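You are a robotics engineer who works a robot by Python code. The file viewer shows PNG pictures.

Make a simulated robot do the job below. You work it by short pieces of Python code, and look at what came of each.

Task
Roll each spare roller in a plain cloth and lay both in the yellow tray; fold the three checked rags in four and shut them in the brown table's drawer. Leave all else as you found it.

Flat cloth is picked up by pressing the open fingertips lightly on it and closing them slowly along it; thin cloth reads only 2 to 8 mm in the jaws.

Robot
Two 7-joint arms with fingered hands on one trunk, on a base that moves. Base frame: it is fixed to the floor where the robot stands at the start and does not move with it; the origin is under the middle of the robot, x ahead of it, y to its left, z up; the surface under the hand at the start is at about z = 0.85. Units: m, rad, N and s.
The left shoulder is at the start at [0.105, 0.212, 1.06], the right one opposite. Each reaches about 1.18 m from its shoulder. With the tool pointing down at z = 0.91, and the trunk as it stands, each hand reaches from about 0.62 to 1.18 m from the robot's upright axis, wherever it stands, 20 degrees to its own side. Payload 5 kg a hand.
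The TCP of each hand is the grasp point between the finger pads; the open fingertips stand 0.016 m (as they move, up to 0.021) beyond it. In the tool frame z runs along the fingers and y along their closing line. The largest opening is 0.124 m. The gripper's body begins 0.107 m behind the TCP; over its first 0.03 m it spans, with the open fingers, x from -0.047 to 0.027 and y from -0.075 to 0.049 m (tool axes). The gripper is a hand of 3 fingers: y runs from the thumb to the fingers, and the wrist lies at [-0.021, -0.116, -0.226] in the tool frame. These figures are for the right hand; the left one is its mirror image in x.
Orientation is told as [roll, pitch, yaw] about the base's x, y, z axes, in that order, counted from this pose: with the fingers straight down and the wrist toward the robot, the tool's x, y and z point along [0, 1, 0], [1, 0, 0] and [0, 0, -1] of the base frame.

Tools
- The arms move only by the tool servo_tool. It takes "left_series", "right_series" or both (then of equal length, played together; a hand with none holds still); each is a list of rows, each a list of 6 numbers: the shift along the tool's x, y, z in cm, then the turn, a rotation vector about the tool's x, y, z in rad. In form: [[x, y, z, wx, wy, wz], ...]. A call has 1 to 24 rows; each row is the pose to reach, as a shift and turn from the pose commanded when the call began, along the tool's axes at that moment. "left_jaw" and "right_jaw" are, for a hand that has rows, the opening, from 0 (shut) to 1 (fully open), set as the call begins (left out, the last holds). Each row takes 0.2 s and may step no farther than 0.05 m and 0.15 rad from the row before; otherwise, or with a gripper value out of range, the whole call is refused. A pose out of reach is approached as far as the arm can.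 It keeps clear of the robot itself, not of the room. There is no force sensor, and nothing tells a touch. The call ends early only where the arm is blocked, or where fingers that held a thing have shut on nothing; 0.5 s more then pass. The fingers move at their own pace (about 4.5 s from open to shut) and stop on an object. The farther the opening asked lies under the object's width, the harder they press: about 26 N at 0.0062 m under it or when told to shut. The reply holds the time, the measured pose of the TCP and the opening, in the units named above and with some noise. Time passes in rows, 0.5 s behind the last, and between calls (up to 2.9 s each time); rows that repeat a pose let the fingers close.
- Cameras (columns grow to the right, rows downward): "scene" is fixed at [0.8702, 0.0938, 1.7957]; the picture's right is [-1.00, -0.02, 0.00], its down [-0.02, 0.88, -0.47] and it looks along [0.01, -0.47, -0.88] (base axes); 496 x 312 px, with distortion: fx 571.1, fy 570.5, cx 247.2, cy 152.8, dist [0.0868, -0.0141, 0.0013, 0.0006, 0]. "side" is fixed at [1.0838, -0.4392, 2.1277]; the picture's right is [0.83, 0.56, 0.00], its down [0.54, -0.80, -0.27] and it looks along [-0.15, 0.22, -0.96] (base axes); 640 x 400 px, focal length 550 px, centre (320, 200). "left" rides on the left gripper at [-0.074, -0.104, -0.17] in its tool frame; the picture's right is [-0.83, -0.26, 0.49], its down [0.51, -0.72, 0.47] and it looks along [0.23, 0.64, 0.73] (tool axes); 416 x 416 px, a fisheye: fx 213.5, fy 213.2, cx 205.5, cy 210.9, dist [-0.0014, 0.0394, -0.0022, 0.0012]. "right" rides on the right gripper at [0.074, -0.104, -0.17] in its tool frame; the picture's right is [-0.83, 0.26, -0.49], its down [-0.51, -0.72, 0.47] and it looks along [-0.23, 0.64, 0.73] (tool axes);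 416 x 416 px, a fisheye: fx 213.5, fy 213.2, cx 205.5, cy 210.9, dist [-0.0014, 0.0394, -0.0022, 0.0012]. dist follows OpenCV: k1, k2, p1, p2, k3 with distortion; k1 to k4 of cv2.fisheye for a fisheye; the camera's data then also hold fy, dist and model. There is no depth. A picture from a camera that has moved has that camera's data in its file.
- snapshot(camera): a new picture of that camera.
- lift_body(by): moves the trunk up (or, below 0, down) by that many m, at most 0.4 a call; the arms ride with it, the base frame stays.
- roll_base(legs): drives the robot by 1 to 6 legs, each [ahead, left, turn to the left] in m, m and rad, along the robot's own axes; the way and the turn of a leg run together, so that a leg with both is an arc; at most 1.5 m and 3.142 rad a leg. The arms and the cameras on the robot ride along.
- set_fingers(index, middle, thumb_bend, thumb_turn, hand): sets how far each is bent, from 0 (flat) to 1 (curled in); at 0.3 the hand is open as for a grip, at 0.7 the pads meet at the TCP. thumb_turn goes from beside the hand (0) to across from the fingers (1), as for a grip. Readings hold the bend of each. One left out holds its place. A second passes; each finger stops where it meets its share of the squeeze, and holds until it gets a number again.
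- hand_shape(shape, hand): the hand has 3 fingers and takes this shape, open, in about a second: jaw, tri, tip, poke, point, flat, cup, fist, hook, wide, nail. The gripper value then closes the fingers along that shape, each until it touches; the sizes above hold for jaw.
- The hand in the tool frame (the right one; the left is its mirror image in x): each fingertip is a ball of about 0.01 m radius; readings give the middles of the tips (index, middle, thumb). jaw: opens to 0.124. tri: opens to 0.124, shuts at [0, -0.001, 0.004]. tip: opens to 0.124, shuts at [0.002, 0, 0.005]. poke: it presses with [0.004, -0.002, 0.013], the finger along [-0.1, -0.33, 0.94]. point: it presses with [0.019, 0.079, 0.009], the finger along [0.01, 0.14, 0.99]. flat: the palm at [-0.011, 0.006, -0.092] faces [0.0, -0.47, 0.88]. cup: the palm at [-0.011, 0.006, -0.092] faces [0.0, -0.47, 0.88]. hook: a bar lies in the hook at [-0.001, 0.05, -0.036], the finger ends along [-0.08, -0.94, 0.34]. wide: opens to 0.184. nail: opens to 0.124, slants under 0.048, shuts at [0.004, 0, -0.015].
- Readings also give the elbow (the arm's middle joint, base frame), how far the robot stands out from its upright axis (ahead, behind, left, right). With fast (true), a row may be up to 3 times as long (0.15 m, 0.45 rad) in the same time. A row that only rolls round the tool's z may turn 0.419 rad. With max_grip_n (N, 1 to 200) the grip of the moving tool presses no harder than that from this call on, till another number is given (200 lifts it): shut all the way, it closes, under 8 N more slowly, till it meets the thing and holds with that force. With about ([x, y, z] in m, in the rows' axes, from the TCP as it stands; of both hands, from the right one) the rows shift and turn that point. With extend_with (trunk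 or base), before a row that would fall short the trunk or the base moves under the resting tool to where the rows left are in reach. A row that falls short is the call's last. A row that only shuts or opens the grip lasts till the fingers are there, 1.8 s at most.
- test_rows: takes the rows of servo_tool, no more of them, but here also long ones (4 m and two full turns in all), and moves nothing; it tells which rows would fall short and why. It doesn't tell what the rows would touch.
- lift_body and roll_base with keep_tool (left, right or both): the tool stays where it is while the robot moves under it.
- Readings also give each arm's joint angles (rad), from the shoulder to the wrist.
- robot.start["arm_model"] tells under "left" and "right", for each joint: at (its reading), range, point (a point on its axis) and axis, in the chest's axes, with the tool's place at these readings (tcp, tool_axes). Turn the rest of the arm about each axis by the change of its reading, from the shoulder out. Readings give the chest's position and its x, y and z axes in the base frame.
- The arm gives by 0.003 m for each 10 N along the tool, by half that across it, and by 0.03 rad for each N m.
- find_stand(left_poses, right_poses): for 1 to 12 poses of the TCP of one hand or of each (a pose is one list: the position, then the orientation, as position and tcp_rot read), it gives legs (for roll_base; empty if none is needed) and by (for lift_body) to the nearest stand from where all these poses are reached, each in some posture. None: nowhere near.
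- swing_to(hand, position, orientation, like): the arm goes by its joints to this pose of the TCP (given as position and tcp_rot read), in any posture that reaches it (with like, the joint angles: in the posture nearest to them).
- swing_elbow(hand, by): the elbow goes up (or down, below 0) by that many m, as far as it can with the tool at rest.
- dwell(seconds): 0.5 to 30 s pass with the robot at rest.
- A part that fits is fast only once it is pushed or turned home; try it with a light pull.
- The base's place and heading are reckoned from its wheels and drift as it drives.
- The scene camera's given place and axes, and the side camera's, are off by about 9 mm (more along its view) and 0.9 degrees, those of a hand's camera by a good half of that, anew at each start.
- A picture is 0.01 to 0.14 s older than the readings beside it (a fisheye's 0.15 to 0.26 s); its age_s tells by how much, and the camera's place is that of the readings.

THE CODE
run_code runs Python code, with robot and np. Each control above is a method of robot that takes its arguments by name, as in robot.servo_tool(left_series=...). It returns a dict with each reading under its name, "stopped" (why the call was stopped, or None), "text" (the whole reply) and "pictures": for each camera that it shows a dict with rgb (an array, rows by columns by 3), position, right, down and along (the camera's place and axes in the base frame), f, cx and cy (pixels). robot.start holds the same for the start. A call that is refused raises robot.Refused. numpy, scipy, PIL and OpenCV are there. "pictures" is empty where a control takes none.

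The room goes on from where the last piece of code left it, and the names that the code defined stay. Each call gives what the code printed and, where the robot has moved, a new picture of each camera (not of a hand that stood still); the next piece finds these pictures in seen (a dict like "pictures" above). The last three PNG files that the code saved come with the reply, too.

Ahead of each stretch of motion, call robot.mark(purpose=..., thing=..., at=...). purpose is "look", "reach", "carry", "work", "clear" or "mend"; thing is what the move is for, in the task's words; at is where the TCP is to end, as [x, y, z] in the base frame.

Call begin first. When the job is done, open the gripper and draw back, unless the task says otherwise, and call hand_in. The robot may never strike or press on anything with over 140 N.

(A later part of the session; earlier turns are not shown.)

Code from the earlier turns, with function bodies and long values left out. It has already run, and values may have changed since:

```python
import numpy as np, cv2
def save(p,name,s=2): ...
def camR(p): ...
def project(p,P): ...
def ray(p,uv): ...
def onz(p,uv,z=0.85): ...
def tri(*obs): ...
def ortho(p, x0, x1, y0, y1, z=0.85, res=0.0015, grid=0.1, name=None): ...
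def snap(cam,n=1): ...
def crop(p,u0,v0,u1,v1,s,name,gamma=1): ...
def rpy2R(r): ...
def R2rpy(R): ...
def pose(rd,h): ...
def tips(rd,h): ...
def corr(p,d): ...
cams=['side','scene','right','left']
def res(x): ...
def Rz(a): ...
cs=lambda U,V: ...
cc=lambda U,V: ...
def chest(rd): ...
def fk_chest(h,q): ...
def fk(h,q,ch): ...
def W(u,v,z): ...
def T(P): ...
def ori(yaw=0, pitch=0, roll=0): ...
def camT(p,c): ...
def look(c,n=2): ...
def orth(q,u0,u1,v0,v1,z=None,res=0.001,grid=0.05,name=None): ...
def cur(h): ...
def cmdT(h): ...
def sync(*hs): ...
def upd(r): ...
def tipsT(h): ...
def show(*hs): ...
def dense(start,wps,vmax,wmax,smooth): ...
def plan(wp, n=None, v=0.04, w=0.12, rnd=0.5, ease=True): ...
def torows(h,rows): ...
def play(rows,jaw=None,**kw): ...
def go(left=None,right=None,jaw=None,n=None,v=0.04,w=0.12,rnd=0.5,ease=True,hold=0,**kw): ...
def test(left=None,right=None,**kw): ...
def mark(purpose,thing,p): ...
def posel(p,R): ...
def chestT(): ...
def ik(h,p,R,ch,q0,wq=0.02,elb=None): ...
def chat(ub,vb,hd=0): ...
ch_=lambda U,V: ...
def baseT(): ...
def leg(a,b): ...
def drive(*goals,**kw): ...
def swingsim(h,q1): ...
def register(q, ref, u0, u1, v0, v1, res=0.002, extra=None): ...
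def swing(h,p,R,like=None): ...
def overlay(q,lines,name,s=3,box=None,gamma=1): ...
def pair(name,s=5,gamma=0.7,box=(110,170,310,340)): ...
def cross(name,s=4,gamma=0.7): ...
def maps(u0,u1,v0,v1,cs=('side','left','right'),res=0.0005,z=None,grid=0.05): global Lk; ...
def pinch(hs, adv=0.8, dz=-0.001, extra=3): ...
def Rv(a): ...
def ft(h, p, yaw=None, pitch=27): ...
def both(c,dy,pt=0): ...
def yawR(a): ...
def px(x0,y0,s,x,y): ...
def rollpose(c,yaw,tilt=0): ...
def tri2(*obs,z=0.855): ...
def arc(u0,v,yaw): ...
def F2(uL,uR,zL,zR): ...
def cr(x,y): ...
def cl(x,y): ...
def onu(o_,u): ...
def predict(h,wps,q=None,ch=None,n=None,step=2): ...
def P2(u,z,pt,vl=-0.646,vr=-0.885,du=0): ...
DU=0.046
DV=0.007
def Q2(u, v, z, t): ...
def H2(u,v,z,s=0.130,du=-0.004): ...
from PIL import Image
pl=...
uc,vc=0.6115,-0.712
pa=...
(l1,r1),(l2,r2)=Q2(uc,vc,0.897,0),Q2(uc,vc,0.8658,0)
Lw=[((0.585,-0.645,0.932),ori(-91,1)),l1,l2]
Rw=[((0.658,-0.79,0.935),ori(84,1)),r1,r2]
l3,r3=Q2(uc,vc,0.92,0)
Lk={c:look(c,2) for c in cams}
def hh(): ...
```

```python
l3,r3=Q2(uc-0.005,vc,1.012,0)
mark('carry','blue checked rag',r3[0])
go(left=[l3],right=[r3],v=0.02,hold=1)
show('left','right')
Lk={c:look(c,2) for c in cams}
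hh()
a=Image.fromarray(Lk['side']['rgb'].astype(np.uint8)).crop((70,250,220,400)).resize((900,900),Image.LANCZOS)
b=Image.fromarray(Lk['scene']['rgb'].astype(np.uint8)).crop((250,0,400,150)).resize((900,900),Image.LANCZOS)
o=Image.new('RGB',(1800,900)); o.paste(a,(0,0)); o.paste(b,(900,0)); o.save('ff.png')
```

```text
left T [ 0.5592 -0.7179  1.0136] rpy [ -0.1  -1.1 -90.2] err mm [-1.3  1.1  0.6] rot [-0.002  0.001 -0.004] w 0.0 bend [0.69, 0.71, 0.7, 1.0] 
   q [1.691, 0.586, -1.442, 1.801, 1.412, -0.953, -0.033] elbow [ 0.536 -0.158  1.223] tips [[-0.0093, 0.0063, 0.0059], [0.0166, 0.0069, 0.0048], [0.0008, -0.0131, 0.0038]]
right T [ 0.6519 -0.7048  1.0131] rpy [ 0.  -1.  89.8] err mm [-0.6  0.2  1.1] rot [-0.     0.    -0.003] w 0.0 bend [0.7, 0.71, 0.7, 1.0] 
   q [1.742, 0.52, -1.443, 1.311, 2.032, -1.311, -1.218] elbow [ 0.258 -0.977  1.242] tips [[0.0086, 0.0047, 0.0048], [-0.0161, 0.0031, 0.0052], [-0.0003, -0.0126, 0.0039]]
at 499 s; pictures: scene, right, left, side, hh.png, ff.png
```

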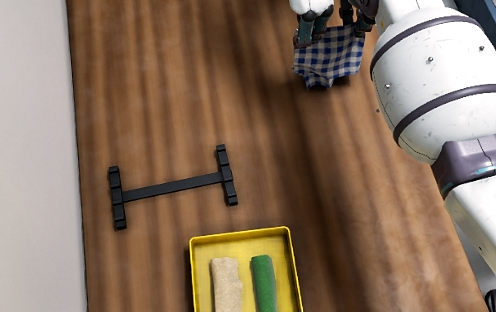

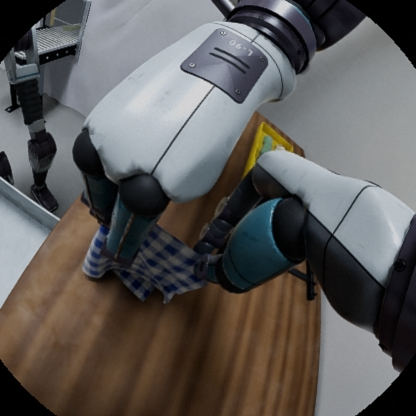

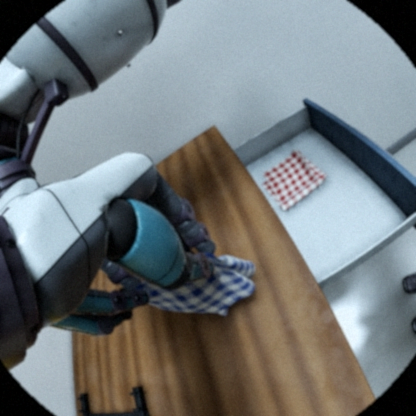

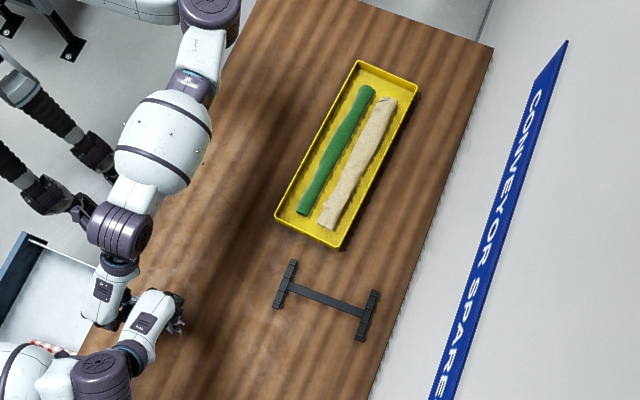

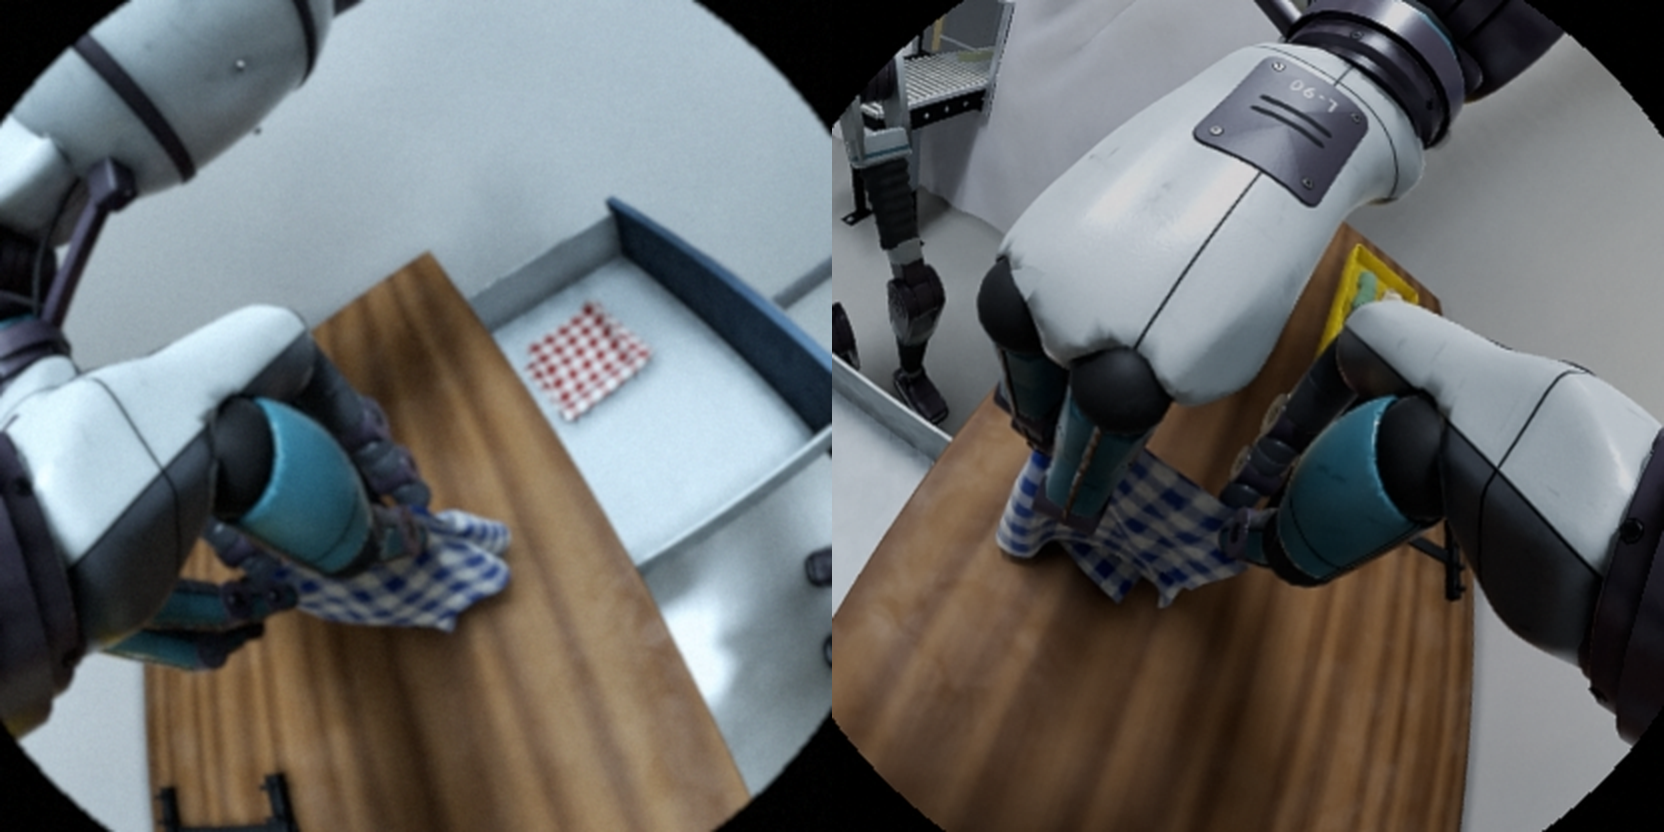

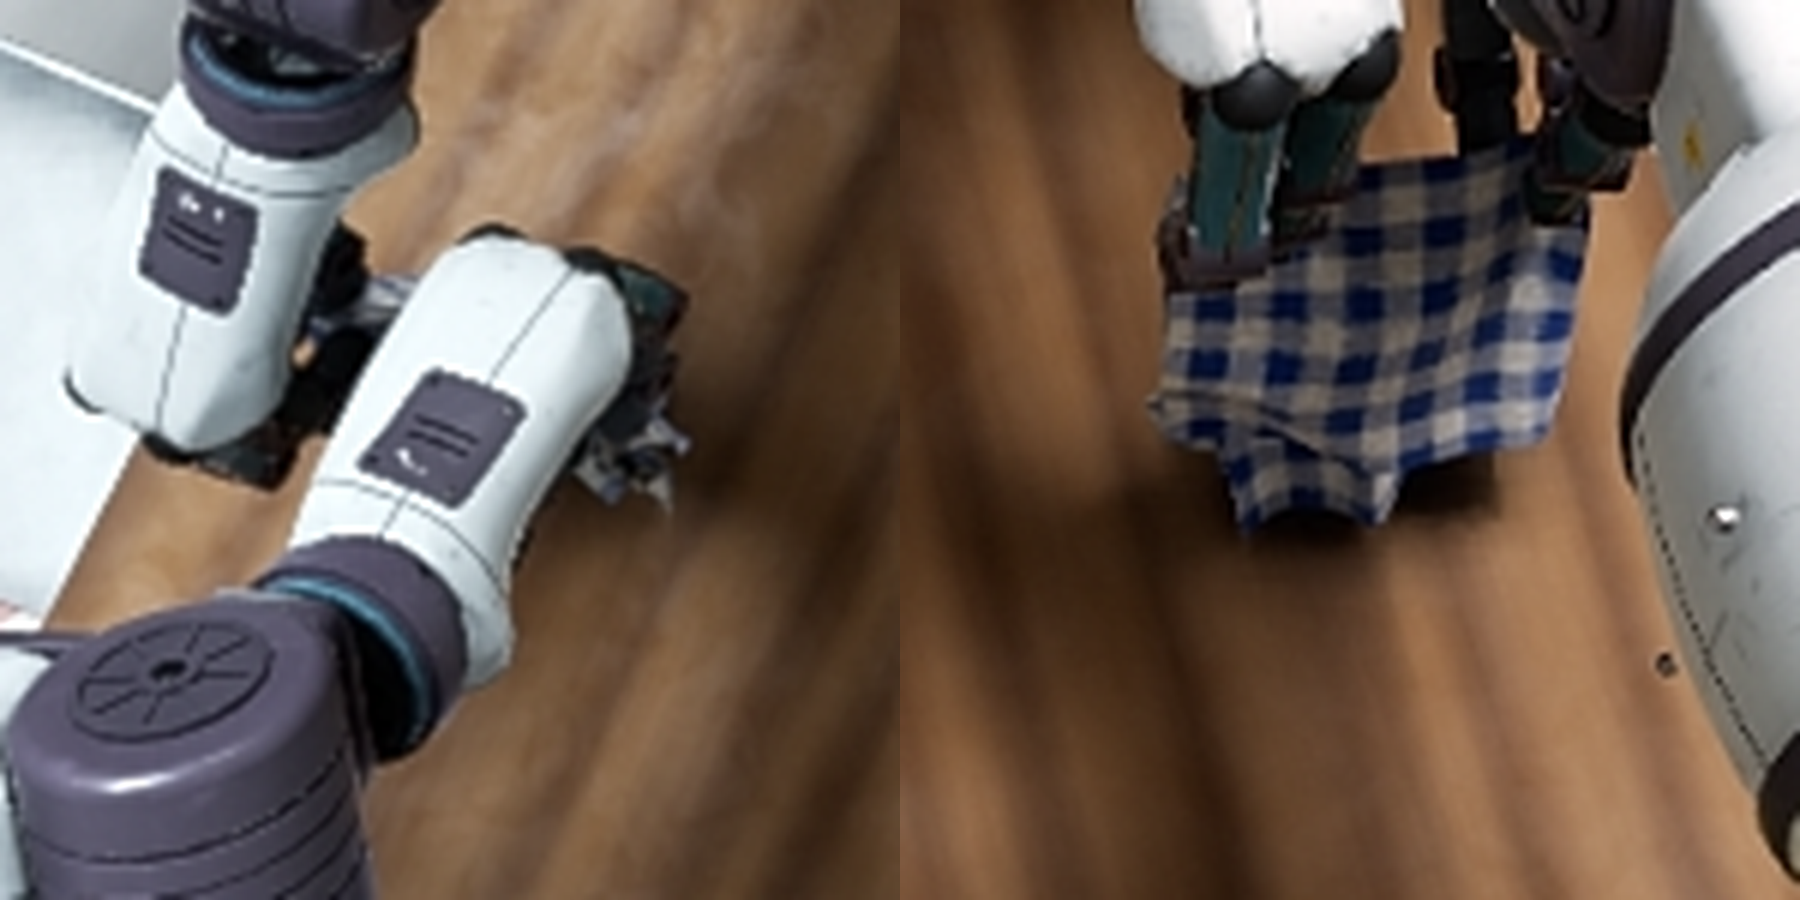

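```python
Lk={c:look(c,5) for c in cams}
def cr(c,x0,y0,w,s,g=0.7):
    rgb=Lk[c]['rgb'][y0:y0+w,x0:x0+w]
    return Image.fromarray((255*(rgb/255.)**g).astype(np.uint8)).resize((w*s,w*s),Image.BICUBIC)
o=Image.new('RGB',(1800,900)); o.paste(cr('left',120,200,150,6),(0,0)); o.paste(cr('right',70,180,150,6),(900,0)); o.save('hh.png')
o=Image.new('RGB',(1800,900)); o.paste(cr('side',120,270,90,10),(0,0)); o.paste(cr('scene',280,5,90,10),(900,0)); o.save('ff.png')
```

```text
at 499 s; pictures: hh.png, ff.png
```

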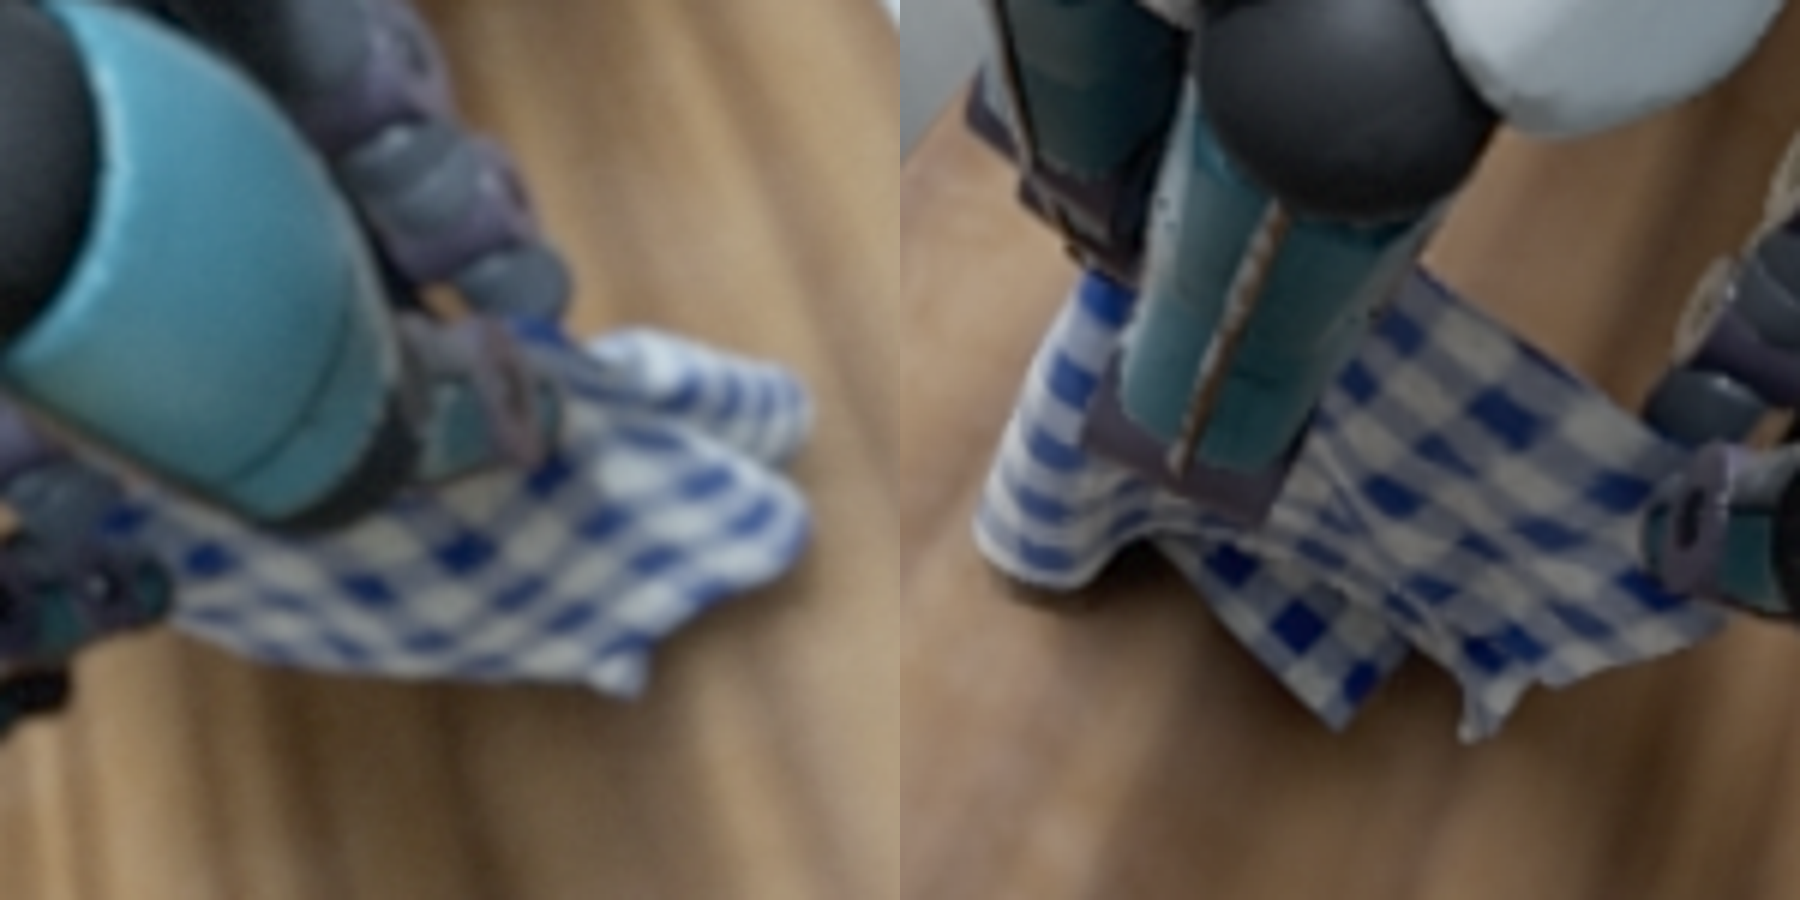

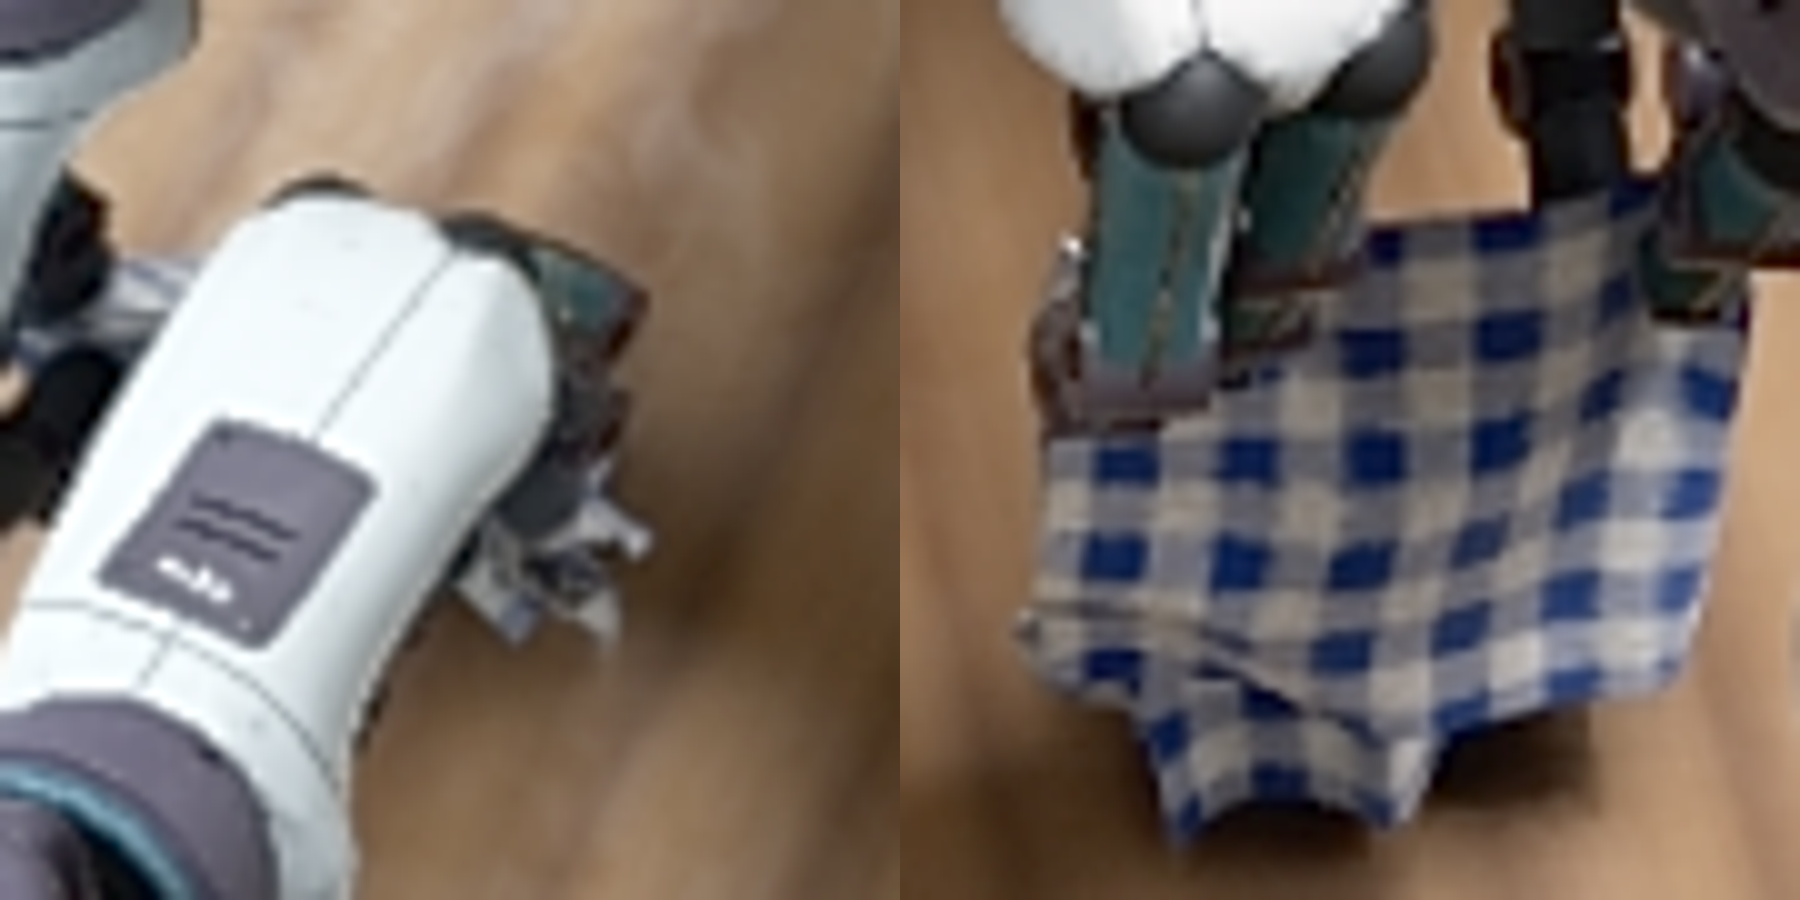

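```python
uc=0.6065
pa=[Q2(uc,-0.722,0.996,10),Q2(uc,-0.678,0.951,20),Q2(uc,-0.608,0.893,23),Q2(uc,-0.590,0.882,23)]
Lw=[p[0] for p in pa]; Rw=[p[1] for p in pa]
r=test(left=Lw,right=Rw)
ql=predict('left',Lw,step=3); print(); qr=predict('right',Rw,step=3)
print(tri((Lk['scene'],px(280,5,10,1180-900,850)),(Lk['left'],px(120,200,6,635,695))))
print(tri((Lk['scene'],px(280,5,10,1400-900,825)),(Lk['left'],px(120,200,6,635,695))))
print(tri((Lk['scene'],px(280,5,10,1680-900,685)),(Lk['left'],px(120,200,6,800,545))))
print(tri((Lk['side'],px(120,270,10,610,640)),(Lk['right'],px(70,180,6,1470-900,740))))
print(tri((Lk['side'],px(120,270,10,520,640)),(Lk['right'],px(70,180,6,1340-900,730))))
print(tri((Lk['side'],px(120,270,10,610,640)),(Lk['right'],px(70,180,6,1340-900,730))))
print(tri((Lk['side'],px(120,270,10,520,640)),(Lk['right'],px(70,180,6,1470-900,740))))
print(tri((Lk['side'],px(120,270,10,650,545)),(Lk['scene'],px(280,5,10,1015-900,630))))
```

```text
8 rows: every row is in reach
left fingertips at the last pose, as now bent (base frame): [[0.665, -0.475, 0.88], [0.69, -0.47, 0.881], [0.671, -0.455, 0.875]]
right fingertips at the last pose, as now bent (base frame): [[0.751, -0.432, 0.877], [0.775, -0.429, 0.878], [0.763, -0.447, 0.885]]
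   [ 0.561 -0.722  1.009] elbow [ 0.534 -0.152  1.215] q [ 1.67  0.6  -1.43  1.81  1.4  -0.91 -0.04] err 0.0000
   [ 0.561 -0.685  0.953] elbow [ 0.492 -0.068  1.155] q [ 1.46  0.76 -1.39  1.88  1.42 -0.56 -0.24] err 0.0000
   [ 0.561 -0.606  0.889] elbow [0.442 0.004 1.127] q [ 1.28  0.91 -1.34  1.89  1.67 -0.43 -0.63] err 0.0000
   [ 0.561 -0.597  0.883] elbow [0.437 0.011 1.126] q [ 1.26  0.92 -1.33  1.89  1.7  -0.43 -0.67] err 0.0000

   [ 0.652 -0.708  1.008] elbow [ 0.26  -0.976  1.245] q [ 1.75  0.51 -1.46  1.32  2.   -1.31 -1.2 ] err 0.0000
   [ 0.652 -0.671  0.952] elbow [ 0.296 -0.938  1.255] q [ 1.79  0.41 -1.62  1.37  1.77 -1.27 -1.01] err 0.0000
   [ 0.652 -0.592  0.888] elbow [ 0.331 -0.882  1.23 ] q [ 1.75  0.27 -1.69  1.34  1.66 -1.2  -0.89] err 0.0000
   [ 0.652 -0.583  0.882] elbow [ 0.334 -0.875  1.227] q [ 1.74  0.25 -1.7   1.33  1.65 -1.2  -0.88] err 0.0000
(array([ 0.6299, -0.7016,  0.8324]), [0.0088, 0.0088])
(array([ 0.6033, -0.6802,  0.8795]), [0.003, 0.003])
(array([ 0.5466, -0.6933,  0.892 ]), [0.004, 0.004])
(array([ 0.6632, -0.7315,  0.8815]), [0.0001, 0.0001])
(array([ 0.6378, -0.7391,  0.8585]), [0.0017, 0.0017])
(array([ 0.6459, -0.7324,  0.8195]), [0.0037, 0.0037])
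(array([ 0.6536, -0.738 ,  0.9127]), [0.0014, 0.0014])
(array([ 0.6729, -0.708 ,  0.9214]), [0.0006, 0.0006])
at 499 s; pictures: scene, side
```

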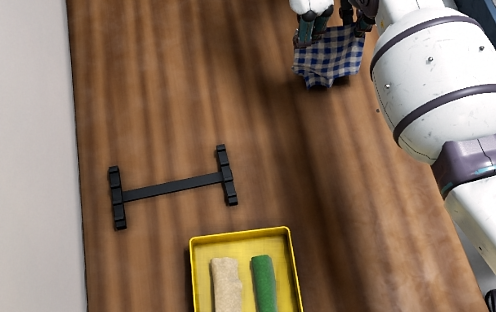

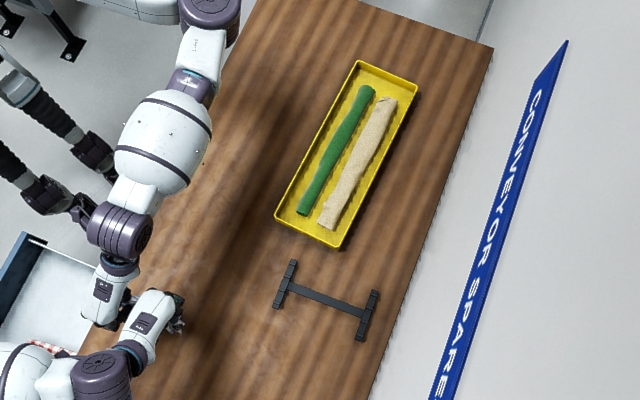

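```python
ud=0.340
pa=[Q2(0.56,-0.712,1.025,0),Q2(0.42,-0.735,1.02,-8),Q2(ud,-0.740,0.965,-18),Q2(ud,-0.716,0.925,-21),Q2(ud,-0.708,0.890,-22)]
Lw=[p[0] for p in pa]; Rw=[p[1] for p in pa]
r=test(left=Lw,right=Rw)
if 'fall short' not in r['text']:
    mark('carry','blue checked rag',Rw[-1][0])
    go(left=Lw,right=Rw,v=0.025,hold=1)
    show('left','right')
    Lk={c:look(c,2) for c in cams}; hh()
```

```text
11 rows: every row is in reach
left fingertips at the last pose, as now bent (base frame): [[0.428, -0.641, 0.884], [0.452, -0.636, 0.885], [0.434, -0.622, 0.892]]
right fingertips at the last pose, as now bent (base frame): [[0.514, -0.599, 0.889], [0.538, -0.596, 0.888], [0.525, -0.614, 0.882]]
left T [ 0.2932 -0.7138  0.8915] rpy [  0.   20.9 -90.2] err mm [-0.8  1.2  0.5] rot [-0.002  0.    -0.003] w 0.0 bend [0.69, 0.71, 0.7, 1.0] 
   q [1.655, 0.281, -1.714, 2.061, 1.086, -1.272, 0.614] elbow [ 0.53  -0.302  1.185] tips [[-0.0093, 0.0063, 0.0059], [0.0166, 0.0069, 0.0048], [0.0002, -0.0143, 0.0042]]
right T [ 0.3859 -0.7015  0.8916] rpy [ -0.1 -22.8  90.2] err mm [-0.1 -0.5  1.6] rot [-0.003 -0.002  0.003] w 0.0 bend [0.7, 0.71, 0.7, 1.0] 
   q [1.33, 1.012, -1.389, 1.874, 2.257, -1.014, -1.494] elbow [ 0.02  -1.082  1.16 ] tips [[0.0086, 0.0047, 0.0048], [-0.0161, 0.0031, 0.0052], [-0.0003, -0.0126, 0.0039]]
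at 504 s; pictures: scene, right, left, side, hh.png
```

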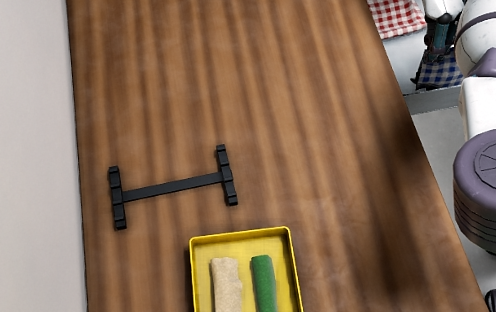

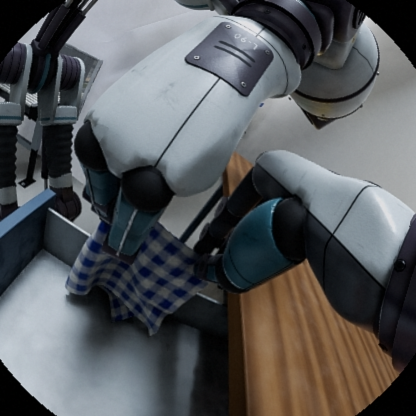

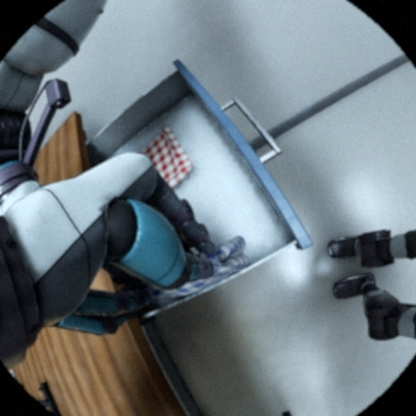

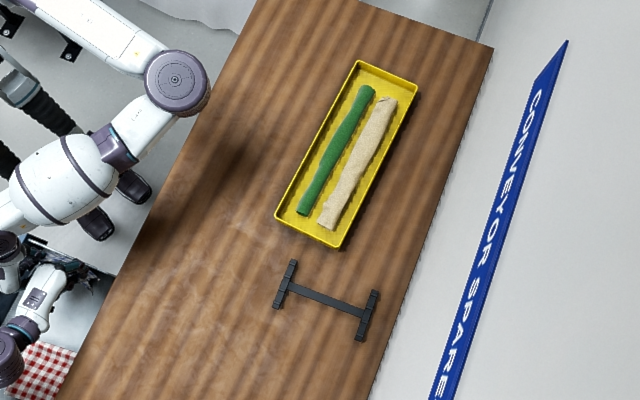

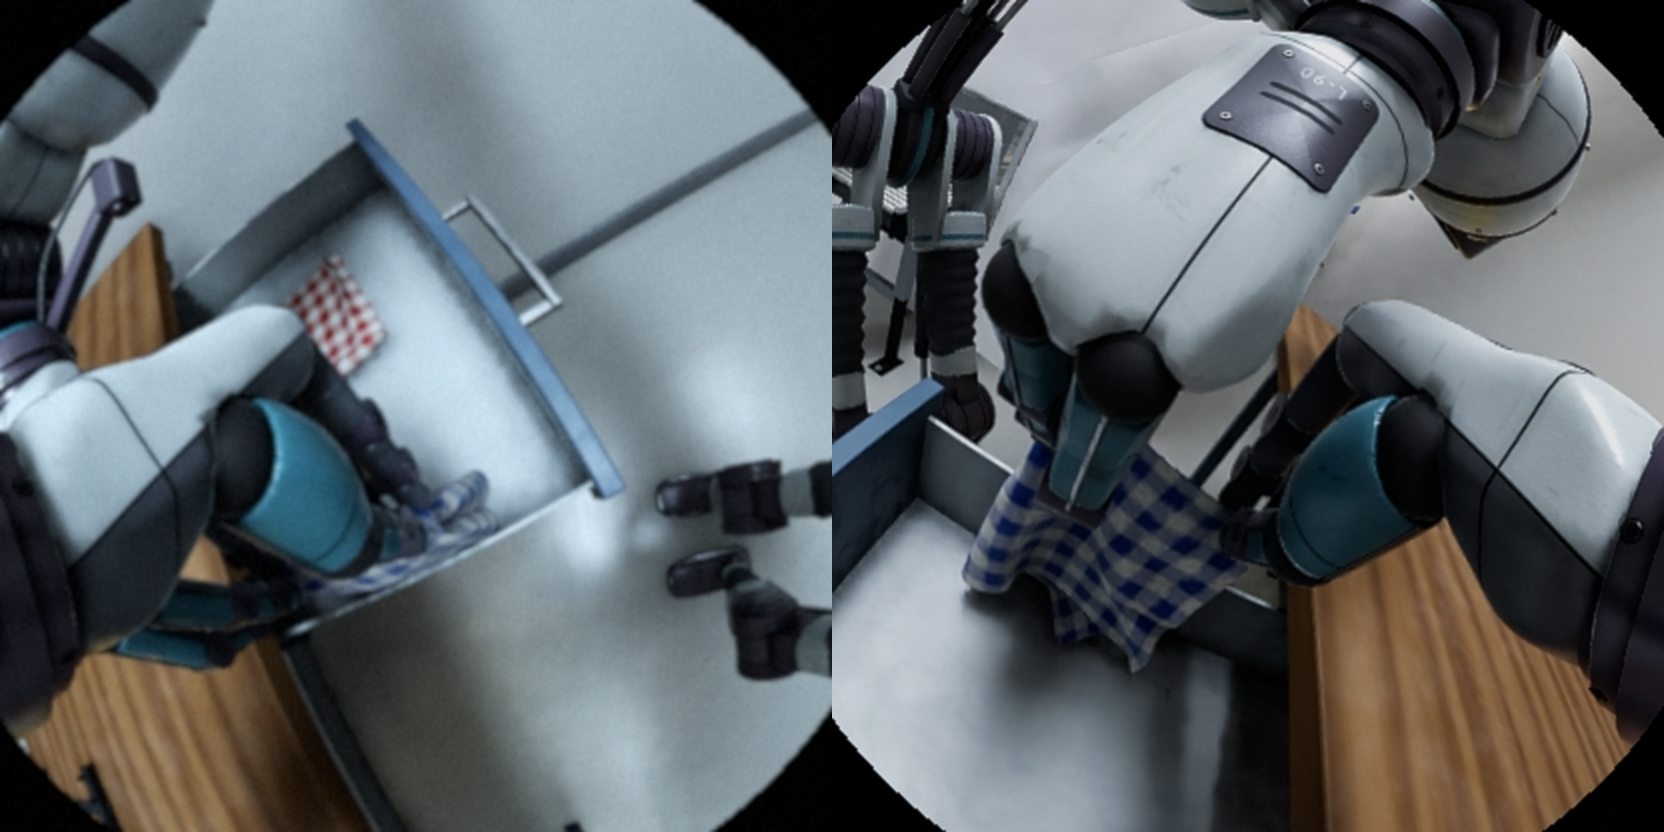

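```python
Lk={c:look(c,5) for c in cams}
o=Image.new('RGB',(1800,900)); o.paste(cr('left',120,190,150,6,0.9),(0,0)); o.paste(cr('right',55,200,150,6,0.55),(900,0)); o.save('hh.png')
o=Image.new('RGB',(1800,900)); o.paste(cr('side',20,235,100,9),(0,0)); o.paste(cr('scene',396,20,90,10),(900,0)); o.save('ff.png')
for n,(x,y) in dict(outer=(1138,670),inner=(1060,640),near=(975,592)).items():
    for z in (0.74,0.75,0.76): print(n,z,onz(Lk['right'],px(0,0,2,x-832,y),z).round(3))
```

```text
outer 0.74 [ 0.398 -0.723  0.74 ]
outer 0.75 [ 0.395 -0.729  0.75 ]
outer 0.76 [ 0.392 -0.734  0.76 ]
inner 0.74 [ 0.341 -0.726  0.74 ]
inner 0.75 [ 0.34  -0.731  0.75 ]
inner 0.76 [ 0.339 -0.736  0.76 ]
near 0.74 [ 0.277 -0.724  0.74 ]
near 0.75 [ 0.279 -0.729  0.75 ]
near 0.76 [ 0.28  -0.734  0.76 ]
at 504 s; pictures: hh.png, ff.png
```

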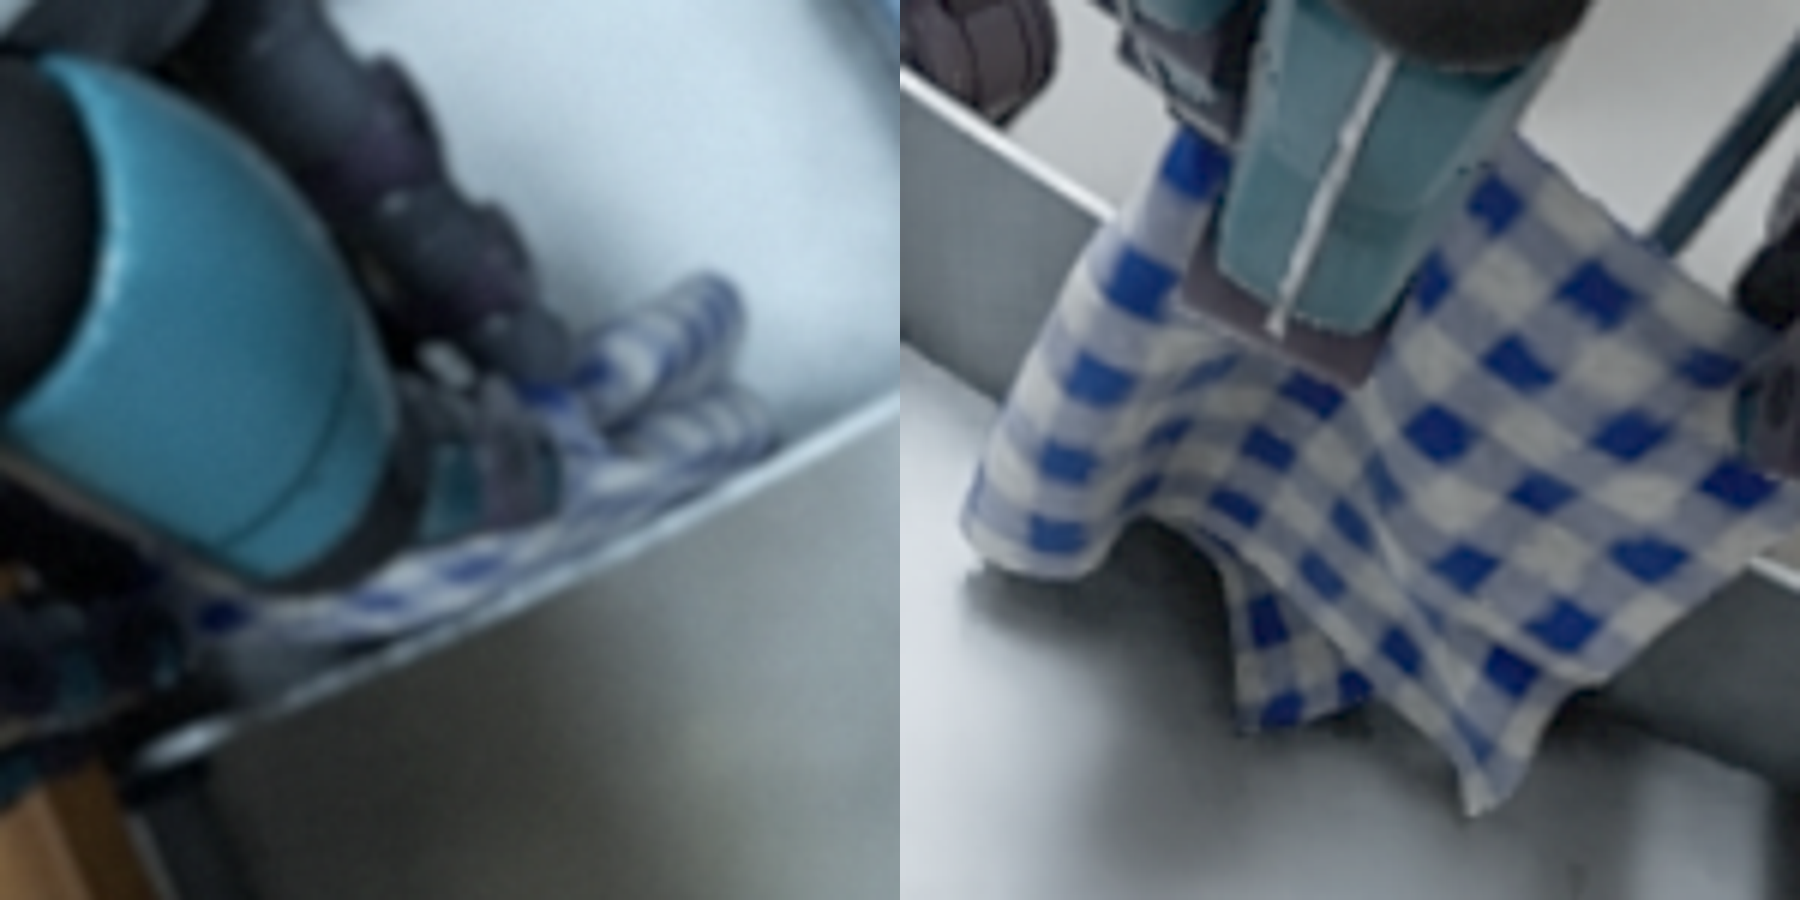

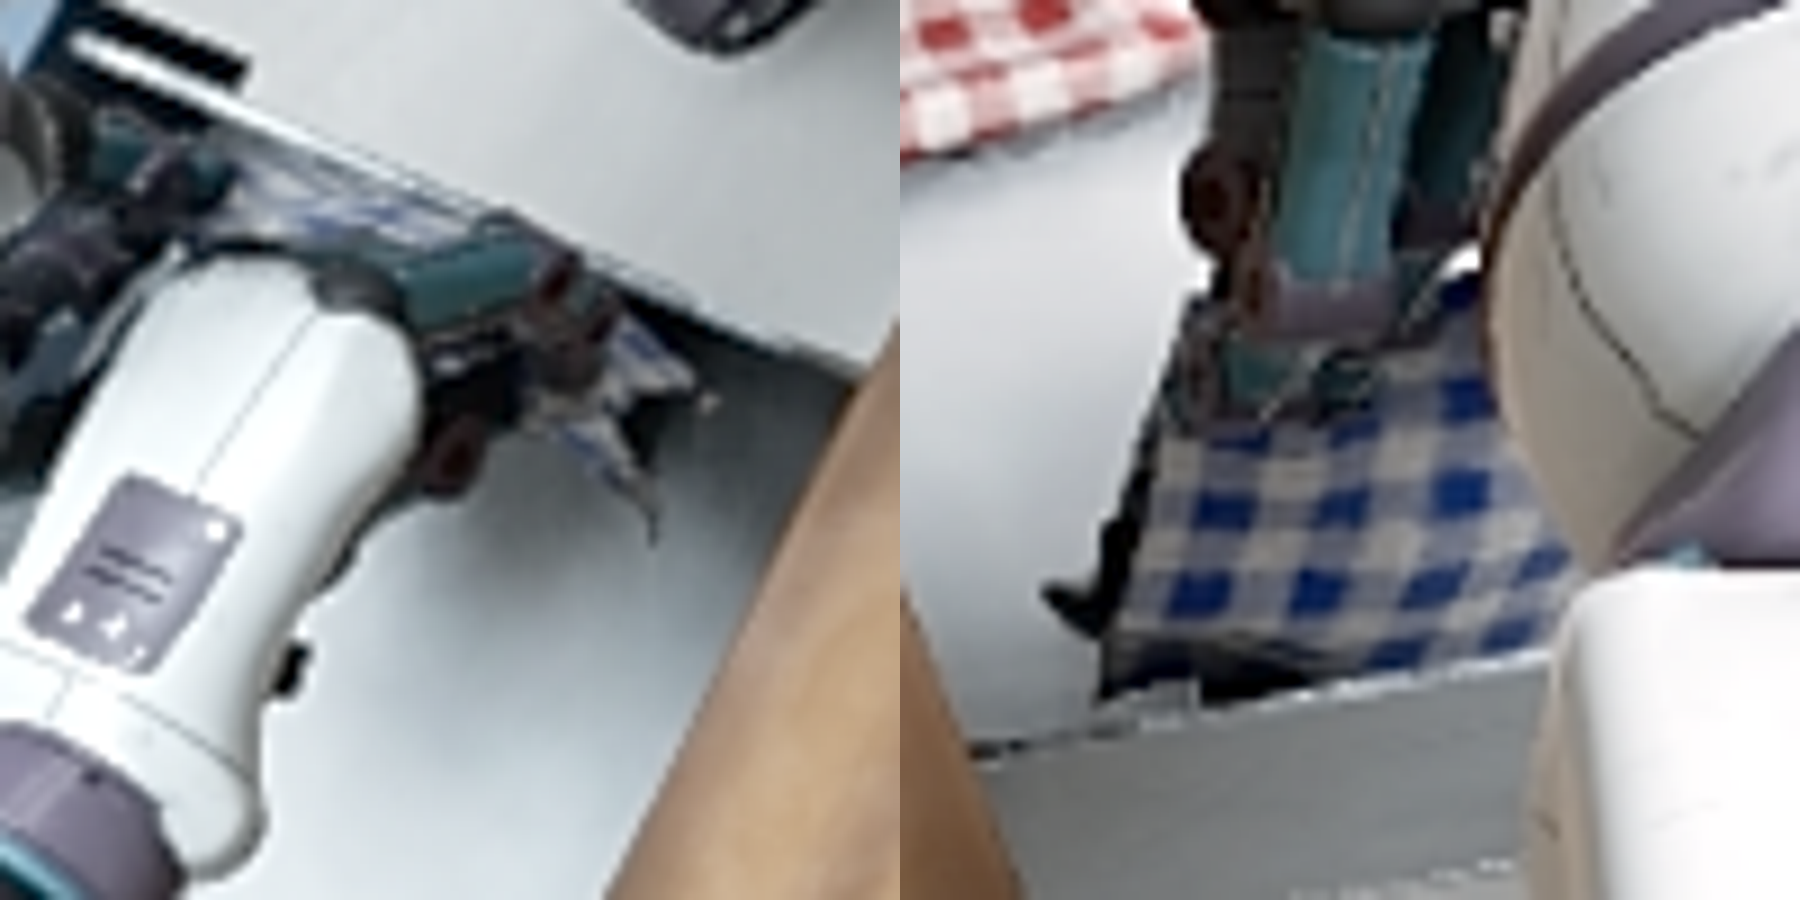

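```python
def onv(p,uv,v):
    o,d=ray(p,uv); return o+d*(v-o[1])/d[1]
for nm,(x,y) in dict(c=(1237,735),e1=(1300,725),e2=(1370,700),b1=(1232,640),b2=(1222,570),b3=(1150,512),sq1=(1280,708),sq2=(1355,688),sq3=(1268,620),oc=(1475,812),oe=(1600,680),oe2=(1750,565)).items():
    print(nm,[onv(Lk['right'],px(55,200,6,x-900,y),v).round(3).tolist() for v in (-0.70,-0.715,-0.73)])
print(tri((Lk['side'],px(20,235,9,655,545)),(Lk['right'],px(55,200,6,1475-900,812))))
print(Lk['right']['position'])
```

```text
c [[0.345, -0.7, 0.674], [0.342, -0.715, 0.705], [0.339, -0.73, 0.737]]
e1 [[0.357, -0.7, 0.696], [0.353, -0.715, 0.726], [0.348, -0.73, 0.755]]
e2 [[0.367, -0.7, 0.725], [0.362, -0.715, 0.752], [0.356, -0.73, 0.778]]
b1 [[0.33, -0.7, 0.722], [0.329, -0.715, 0.749], [0.327, -0.73, 0.776]]
b2 [[0.32, -0.7, 0.749], [0.32, -0.715, 0.774], [0.319, -0.73, 0.798]]
b3 [[0.3, -0.7, 0.757], [0.301, -0.715, 0.78], [0.303, -0.73, 0.804]]
sq1 [[0.35, -0.7, 0.7], [0.346, -0.715, 0.729], [0.343, -0.73, 0.758]]
sq2 [[0.362, -0.7, 0.727], [0.357, -0.715, 0.754], [0.352, -0.73, 0.78]]
sq3 [[0.335, -0.7, 0.739], [0.333, -0.715, 0.764], [0.331, -0.73, 0.79]]
oc [[0.41, -0.7, 0.69], [0.401, -0.715, 0.72], [0.392, -0.73, 0.75]]
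oe [[0.405, -0.7, 0.775], [0.396, -0.715, 0.797], [0.387, -0.73, 0.82]]
oe2 [[0.408, -0.7, 0.833], [0.399, -0.715, 0.849], [0.39, -0.73, 0.866]]
(array([ 0.3898, -0.7358,  0.7588]), [0.0015, 0.0015])
[ 0.3127 -0.8593  1.0093]
at 504 s; pictures: none, as the robot has not moved
```

```python
Lr=dict(Lk['right']); Lr['rgb']=(255*(Lk['right']['rgb']/255.)**0.55)
orth(Lr,0.26,0.44,-0.78,-0.60,z=0.738,res=0.0002,grid=0.02,name='o0.png')
```

```text
Traceback (most recent call last):
  File "code152", line 2, in <module>
    orth(Lr,0.26,0.44,-0.78,-0.60,z=0.738,res=0.0002,grid=0.02,name='o0.png')
    ~~~~^^^^^^^^^^^^^^^^^^^^^^^^^^^^^^^^^^^^^^^^^^^^^^^^^^^^^^^^^^^^^^^^^^^^^
  File "code7", line 17, in orth
    def orth(q,u0,u1,v0,v1,z=None,res=0.001,grid=0.05,name=None): return ortho(q,u0,u1,v0,v1,ZT if z is None else z,res,grid,name)
                                                                         ~~~~~^^^^^^^^^^^^^^^^^^^^^^^^^^^^^^^^^^^^^^^^^^^^^^^^^^^^
  File "code2", line 57, in ortho
    if name: Image.fromarray(im).save(name)
             ~~~~~~~~~~~~~~~^^^^
TypeError: Cannot handle this data type: (1, 1, 3), <f8
at 504 s; pictures: none, as the robot has not moved
```

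```python
Lr['rgb']=Lr['rgb'].astype(np.uint8)
orth(Lr,0.26,0.44,-0.78,-0.60,z=0.738,res=0.0002,grid=0.02,name='o0.png')
```

```text
at 504 s; pictures: o0.png
```

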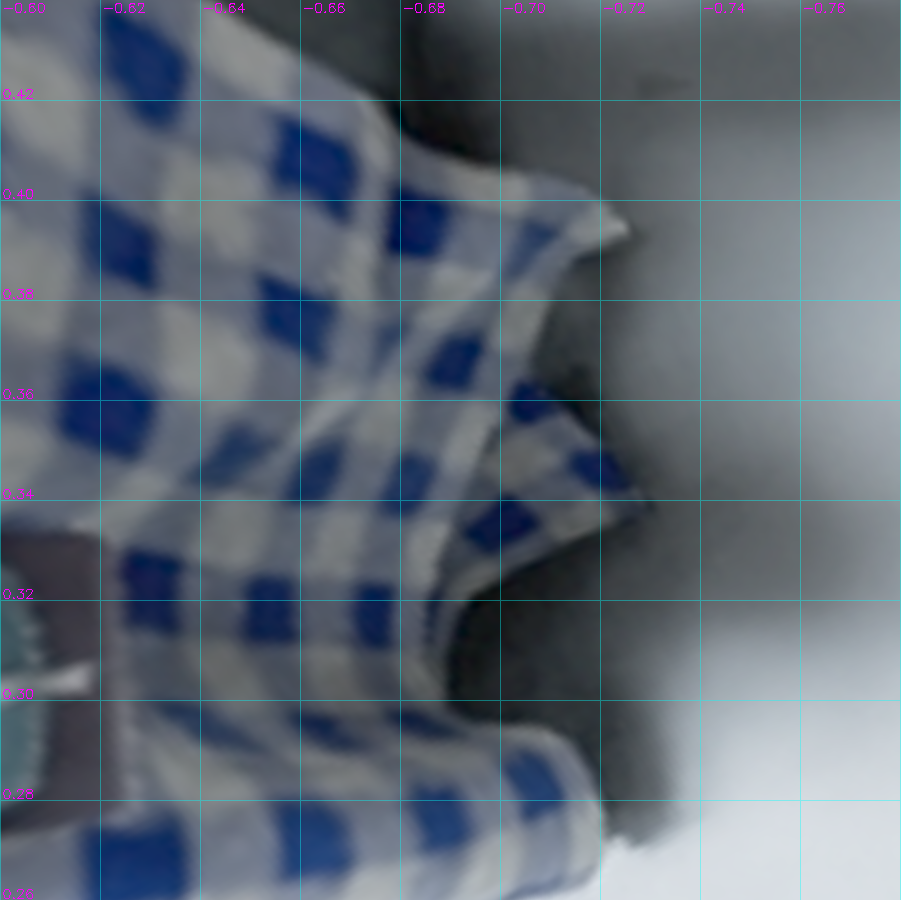

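```python
from scipy.optimize import least_squares
pts=[(0.346,-0.7195),(0.3595,-0.7055),(0.3345,-0.7005),(0.339,-0.7305)]
o=np.array(Lk['right']['position'])
D=[np.array([a,b,0.738])-o for a,b in pts]
# material coordinates (along far edge a, along bottom edge b)
M=np.array([(0.012,0.004),(0.0356,0.004),(0.012,0.025),(0,0)])
def res(t):
    P=[o+d*k for d,k in zip(D,t)]
    return [np.linalg.norm(P[i]-P[j])-np.linalg.norm(M[i]-M[j]) for i in range(4) for j in range(i)]
rng=np.random.default_rng(0); sols=[]
for k in range(60):
    s=least_squares(res,1+rng.uniform(-0.08,0.0,4),bounds=(0.85,1.005))
    key=tuple(np.round(s.x,2))
    if key not in [q[0] for q in sols]: sols.append((key,s.cost,[ (o+d*k).round(3).tolist() for d,k in zip(D,s.x)]))
for s in sorted(sols,key=lambda q:q[1])[:6]: print(s)
```

```text
((np.float64(0.97), np.float64(0.89), np.float64(0.96), np.float64(1.0)), np.float64(8.809974069126538e-07), [[0.345, -0.724, 0.746], [0.354, -0.723, 0.768], [0.334, -0.707, 0.749], [0.339, -0.73, 0.737]])
((np.float64(0.98), np.float64(1.0), np.float64(0.94), np.float64(0.98)), np.float64(1.5741194740801905e-06), [[0.345, -0.722, 0.743], [0.36, -0.705, 0.737], [0.333, -0.709, 0.753], [0.339, -0.733, 0.743]])
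at 504 s; pictures: none, as the robot has not moved
```

```python
l1,r1=Q2(ud,-0.735,0.935,-17)
l2=((0.294,-0.782,0.990),ori(-90,-6)); r2=((0.380,-0.768,0.958),ori(90,5))
mark('mend','blue checked rag',r2[0])
go(left=[l1,l2],right=[r1,r2],v=0.02,hold=2)
show('left','right')
Lk={c:look(c,5) for c in cams}
o=Image.new('RGB',(1800,900)); o.paste(cr('left',140,190,180,5,0.9),(0,0)); o.paste(cr('right',45,180,180,5,0.55),(900,0)); o.save('hh.png')
o=Image.new('RGB',(1800,900)); o.paste(cr('side',0,280,100,9),(0,0)); o.paste(cr('scene',396,0,100,9),(900,0)); o.save('ff.png')
```

```text
left T [ 0.2935 -0.7815  0.99  ] rpy [ -0.2   5.8 -90.3] err mm [-0.5  0.5  0. ] rot [-0.004  0.004 -0.004] w 0.0 bend [0.69, 0.71, 0.7, 1.0] 
   q [1.693, 0.279, -1.569, 2.105, 1.042, -1.18, 0.648] elbow [ 0.535 -0.305  1.208] tips [[-0.0093, 0.0063, 0.0059], [0.0166, 0.0069, 0.0048], [0.0004, -0.0132, 0.0039]]
right T [ 0.3791 -0.7681  0.9594] rpy [ 0.  -4.9 89.8] err mm [-0.9 -0.1  1.4] rot [-0.001  0.    -0.003] w 0.0 bend [0.7, 0.71, 0.7, 1.0] 
   q [1.539, 1.096, -1.419, 1.995, 2.018, -1.136, -1.206] elbow [ 0.007 -1.102  1.225] tips [[0.0086, 0.0047, 0.0048], [-0.0161, 0.0031, 0.0052], [-0.0003, -0.0126, 0.0039]]
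at 507 s; pictures: scene, right, left, side, hh.png, ff.png
```

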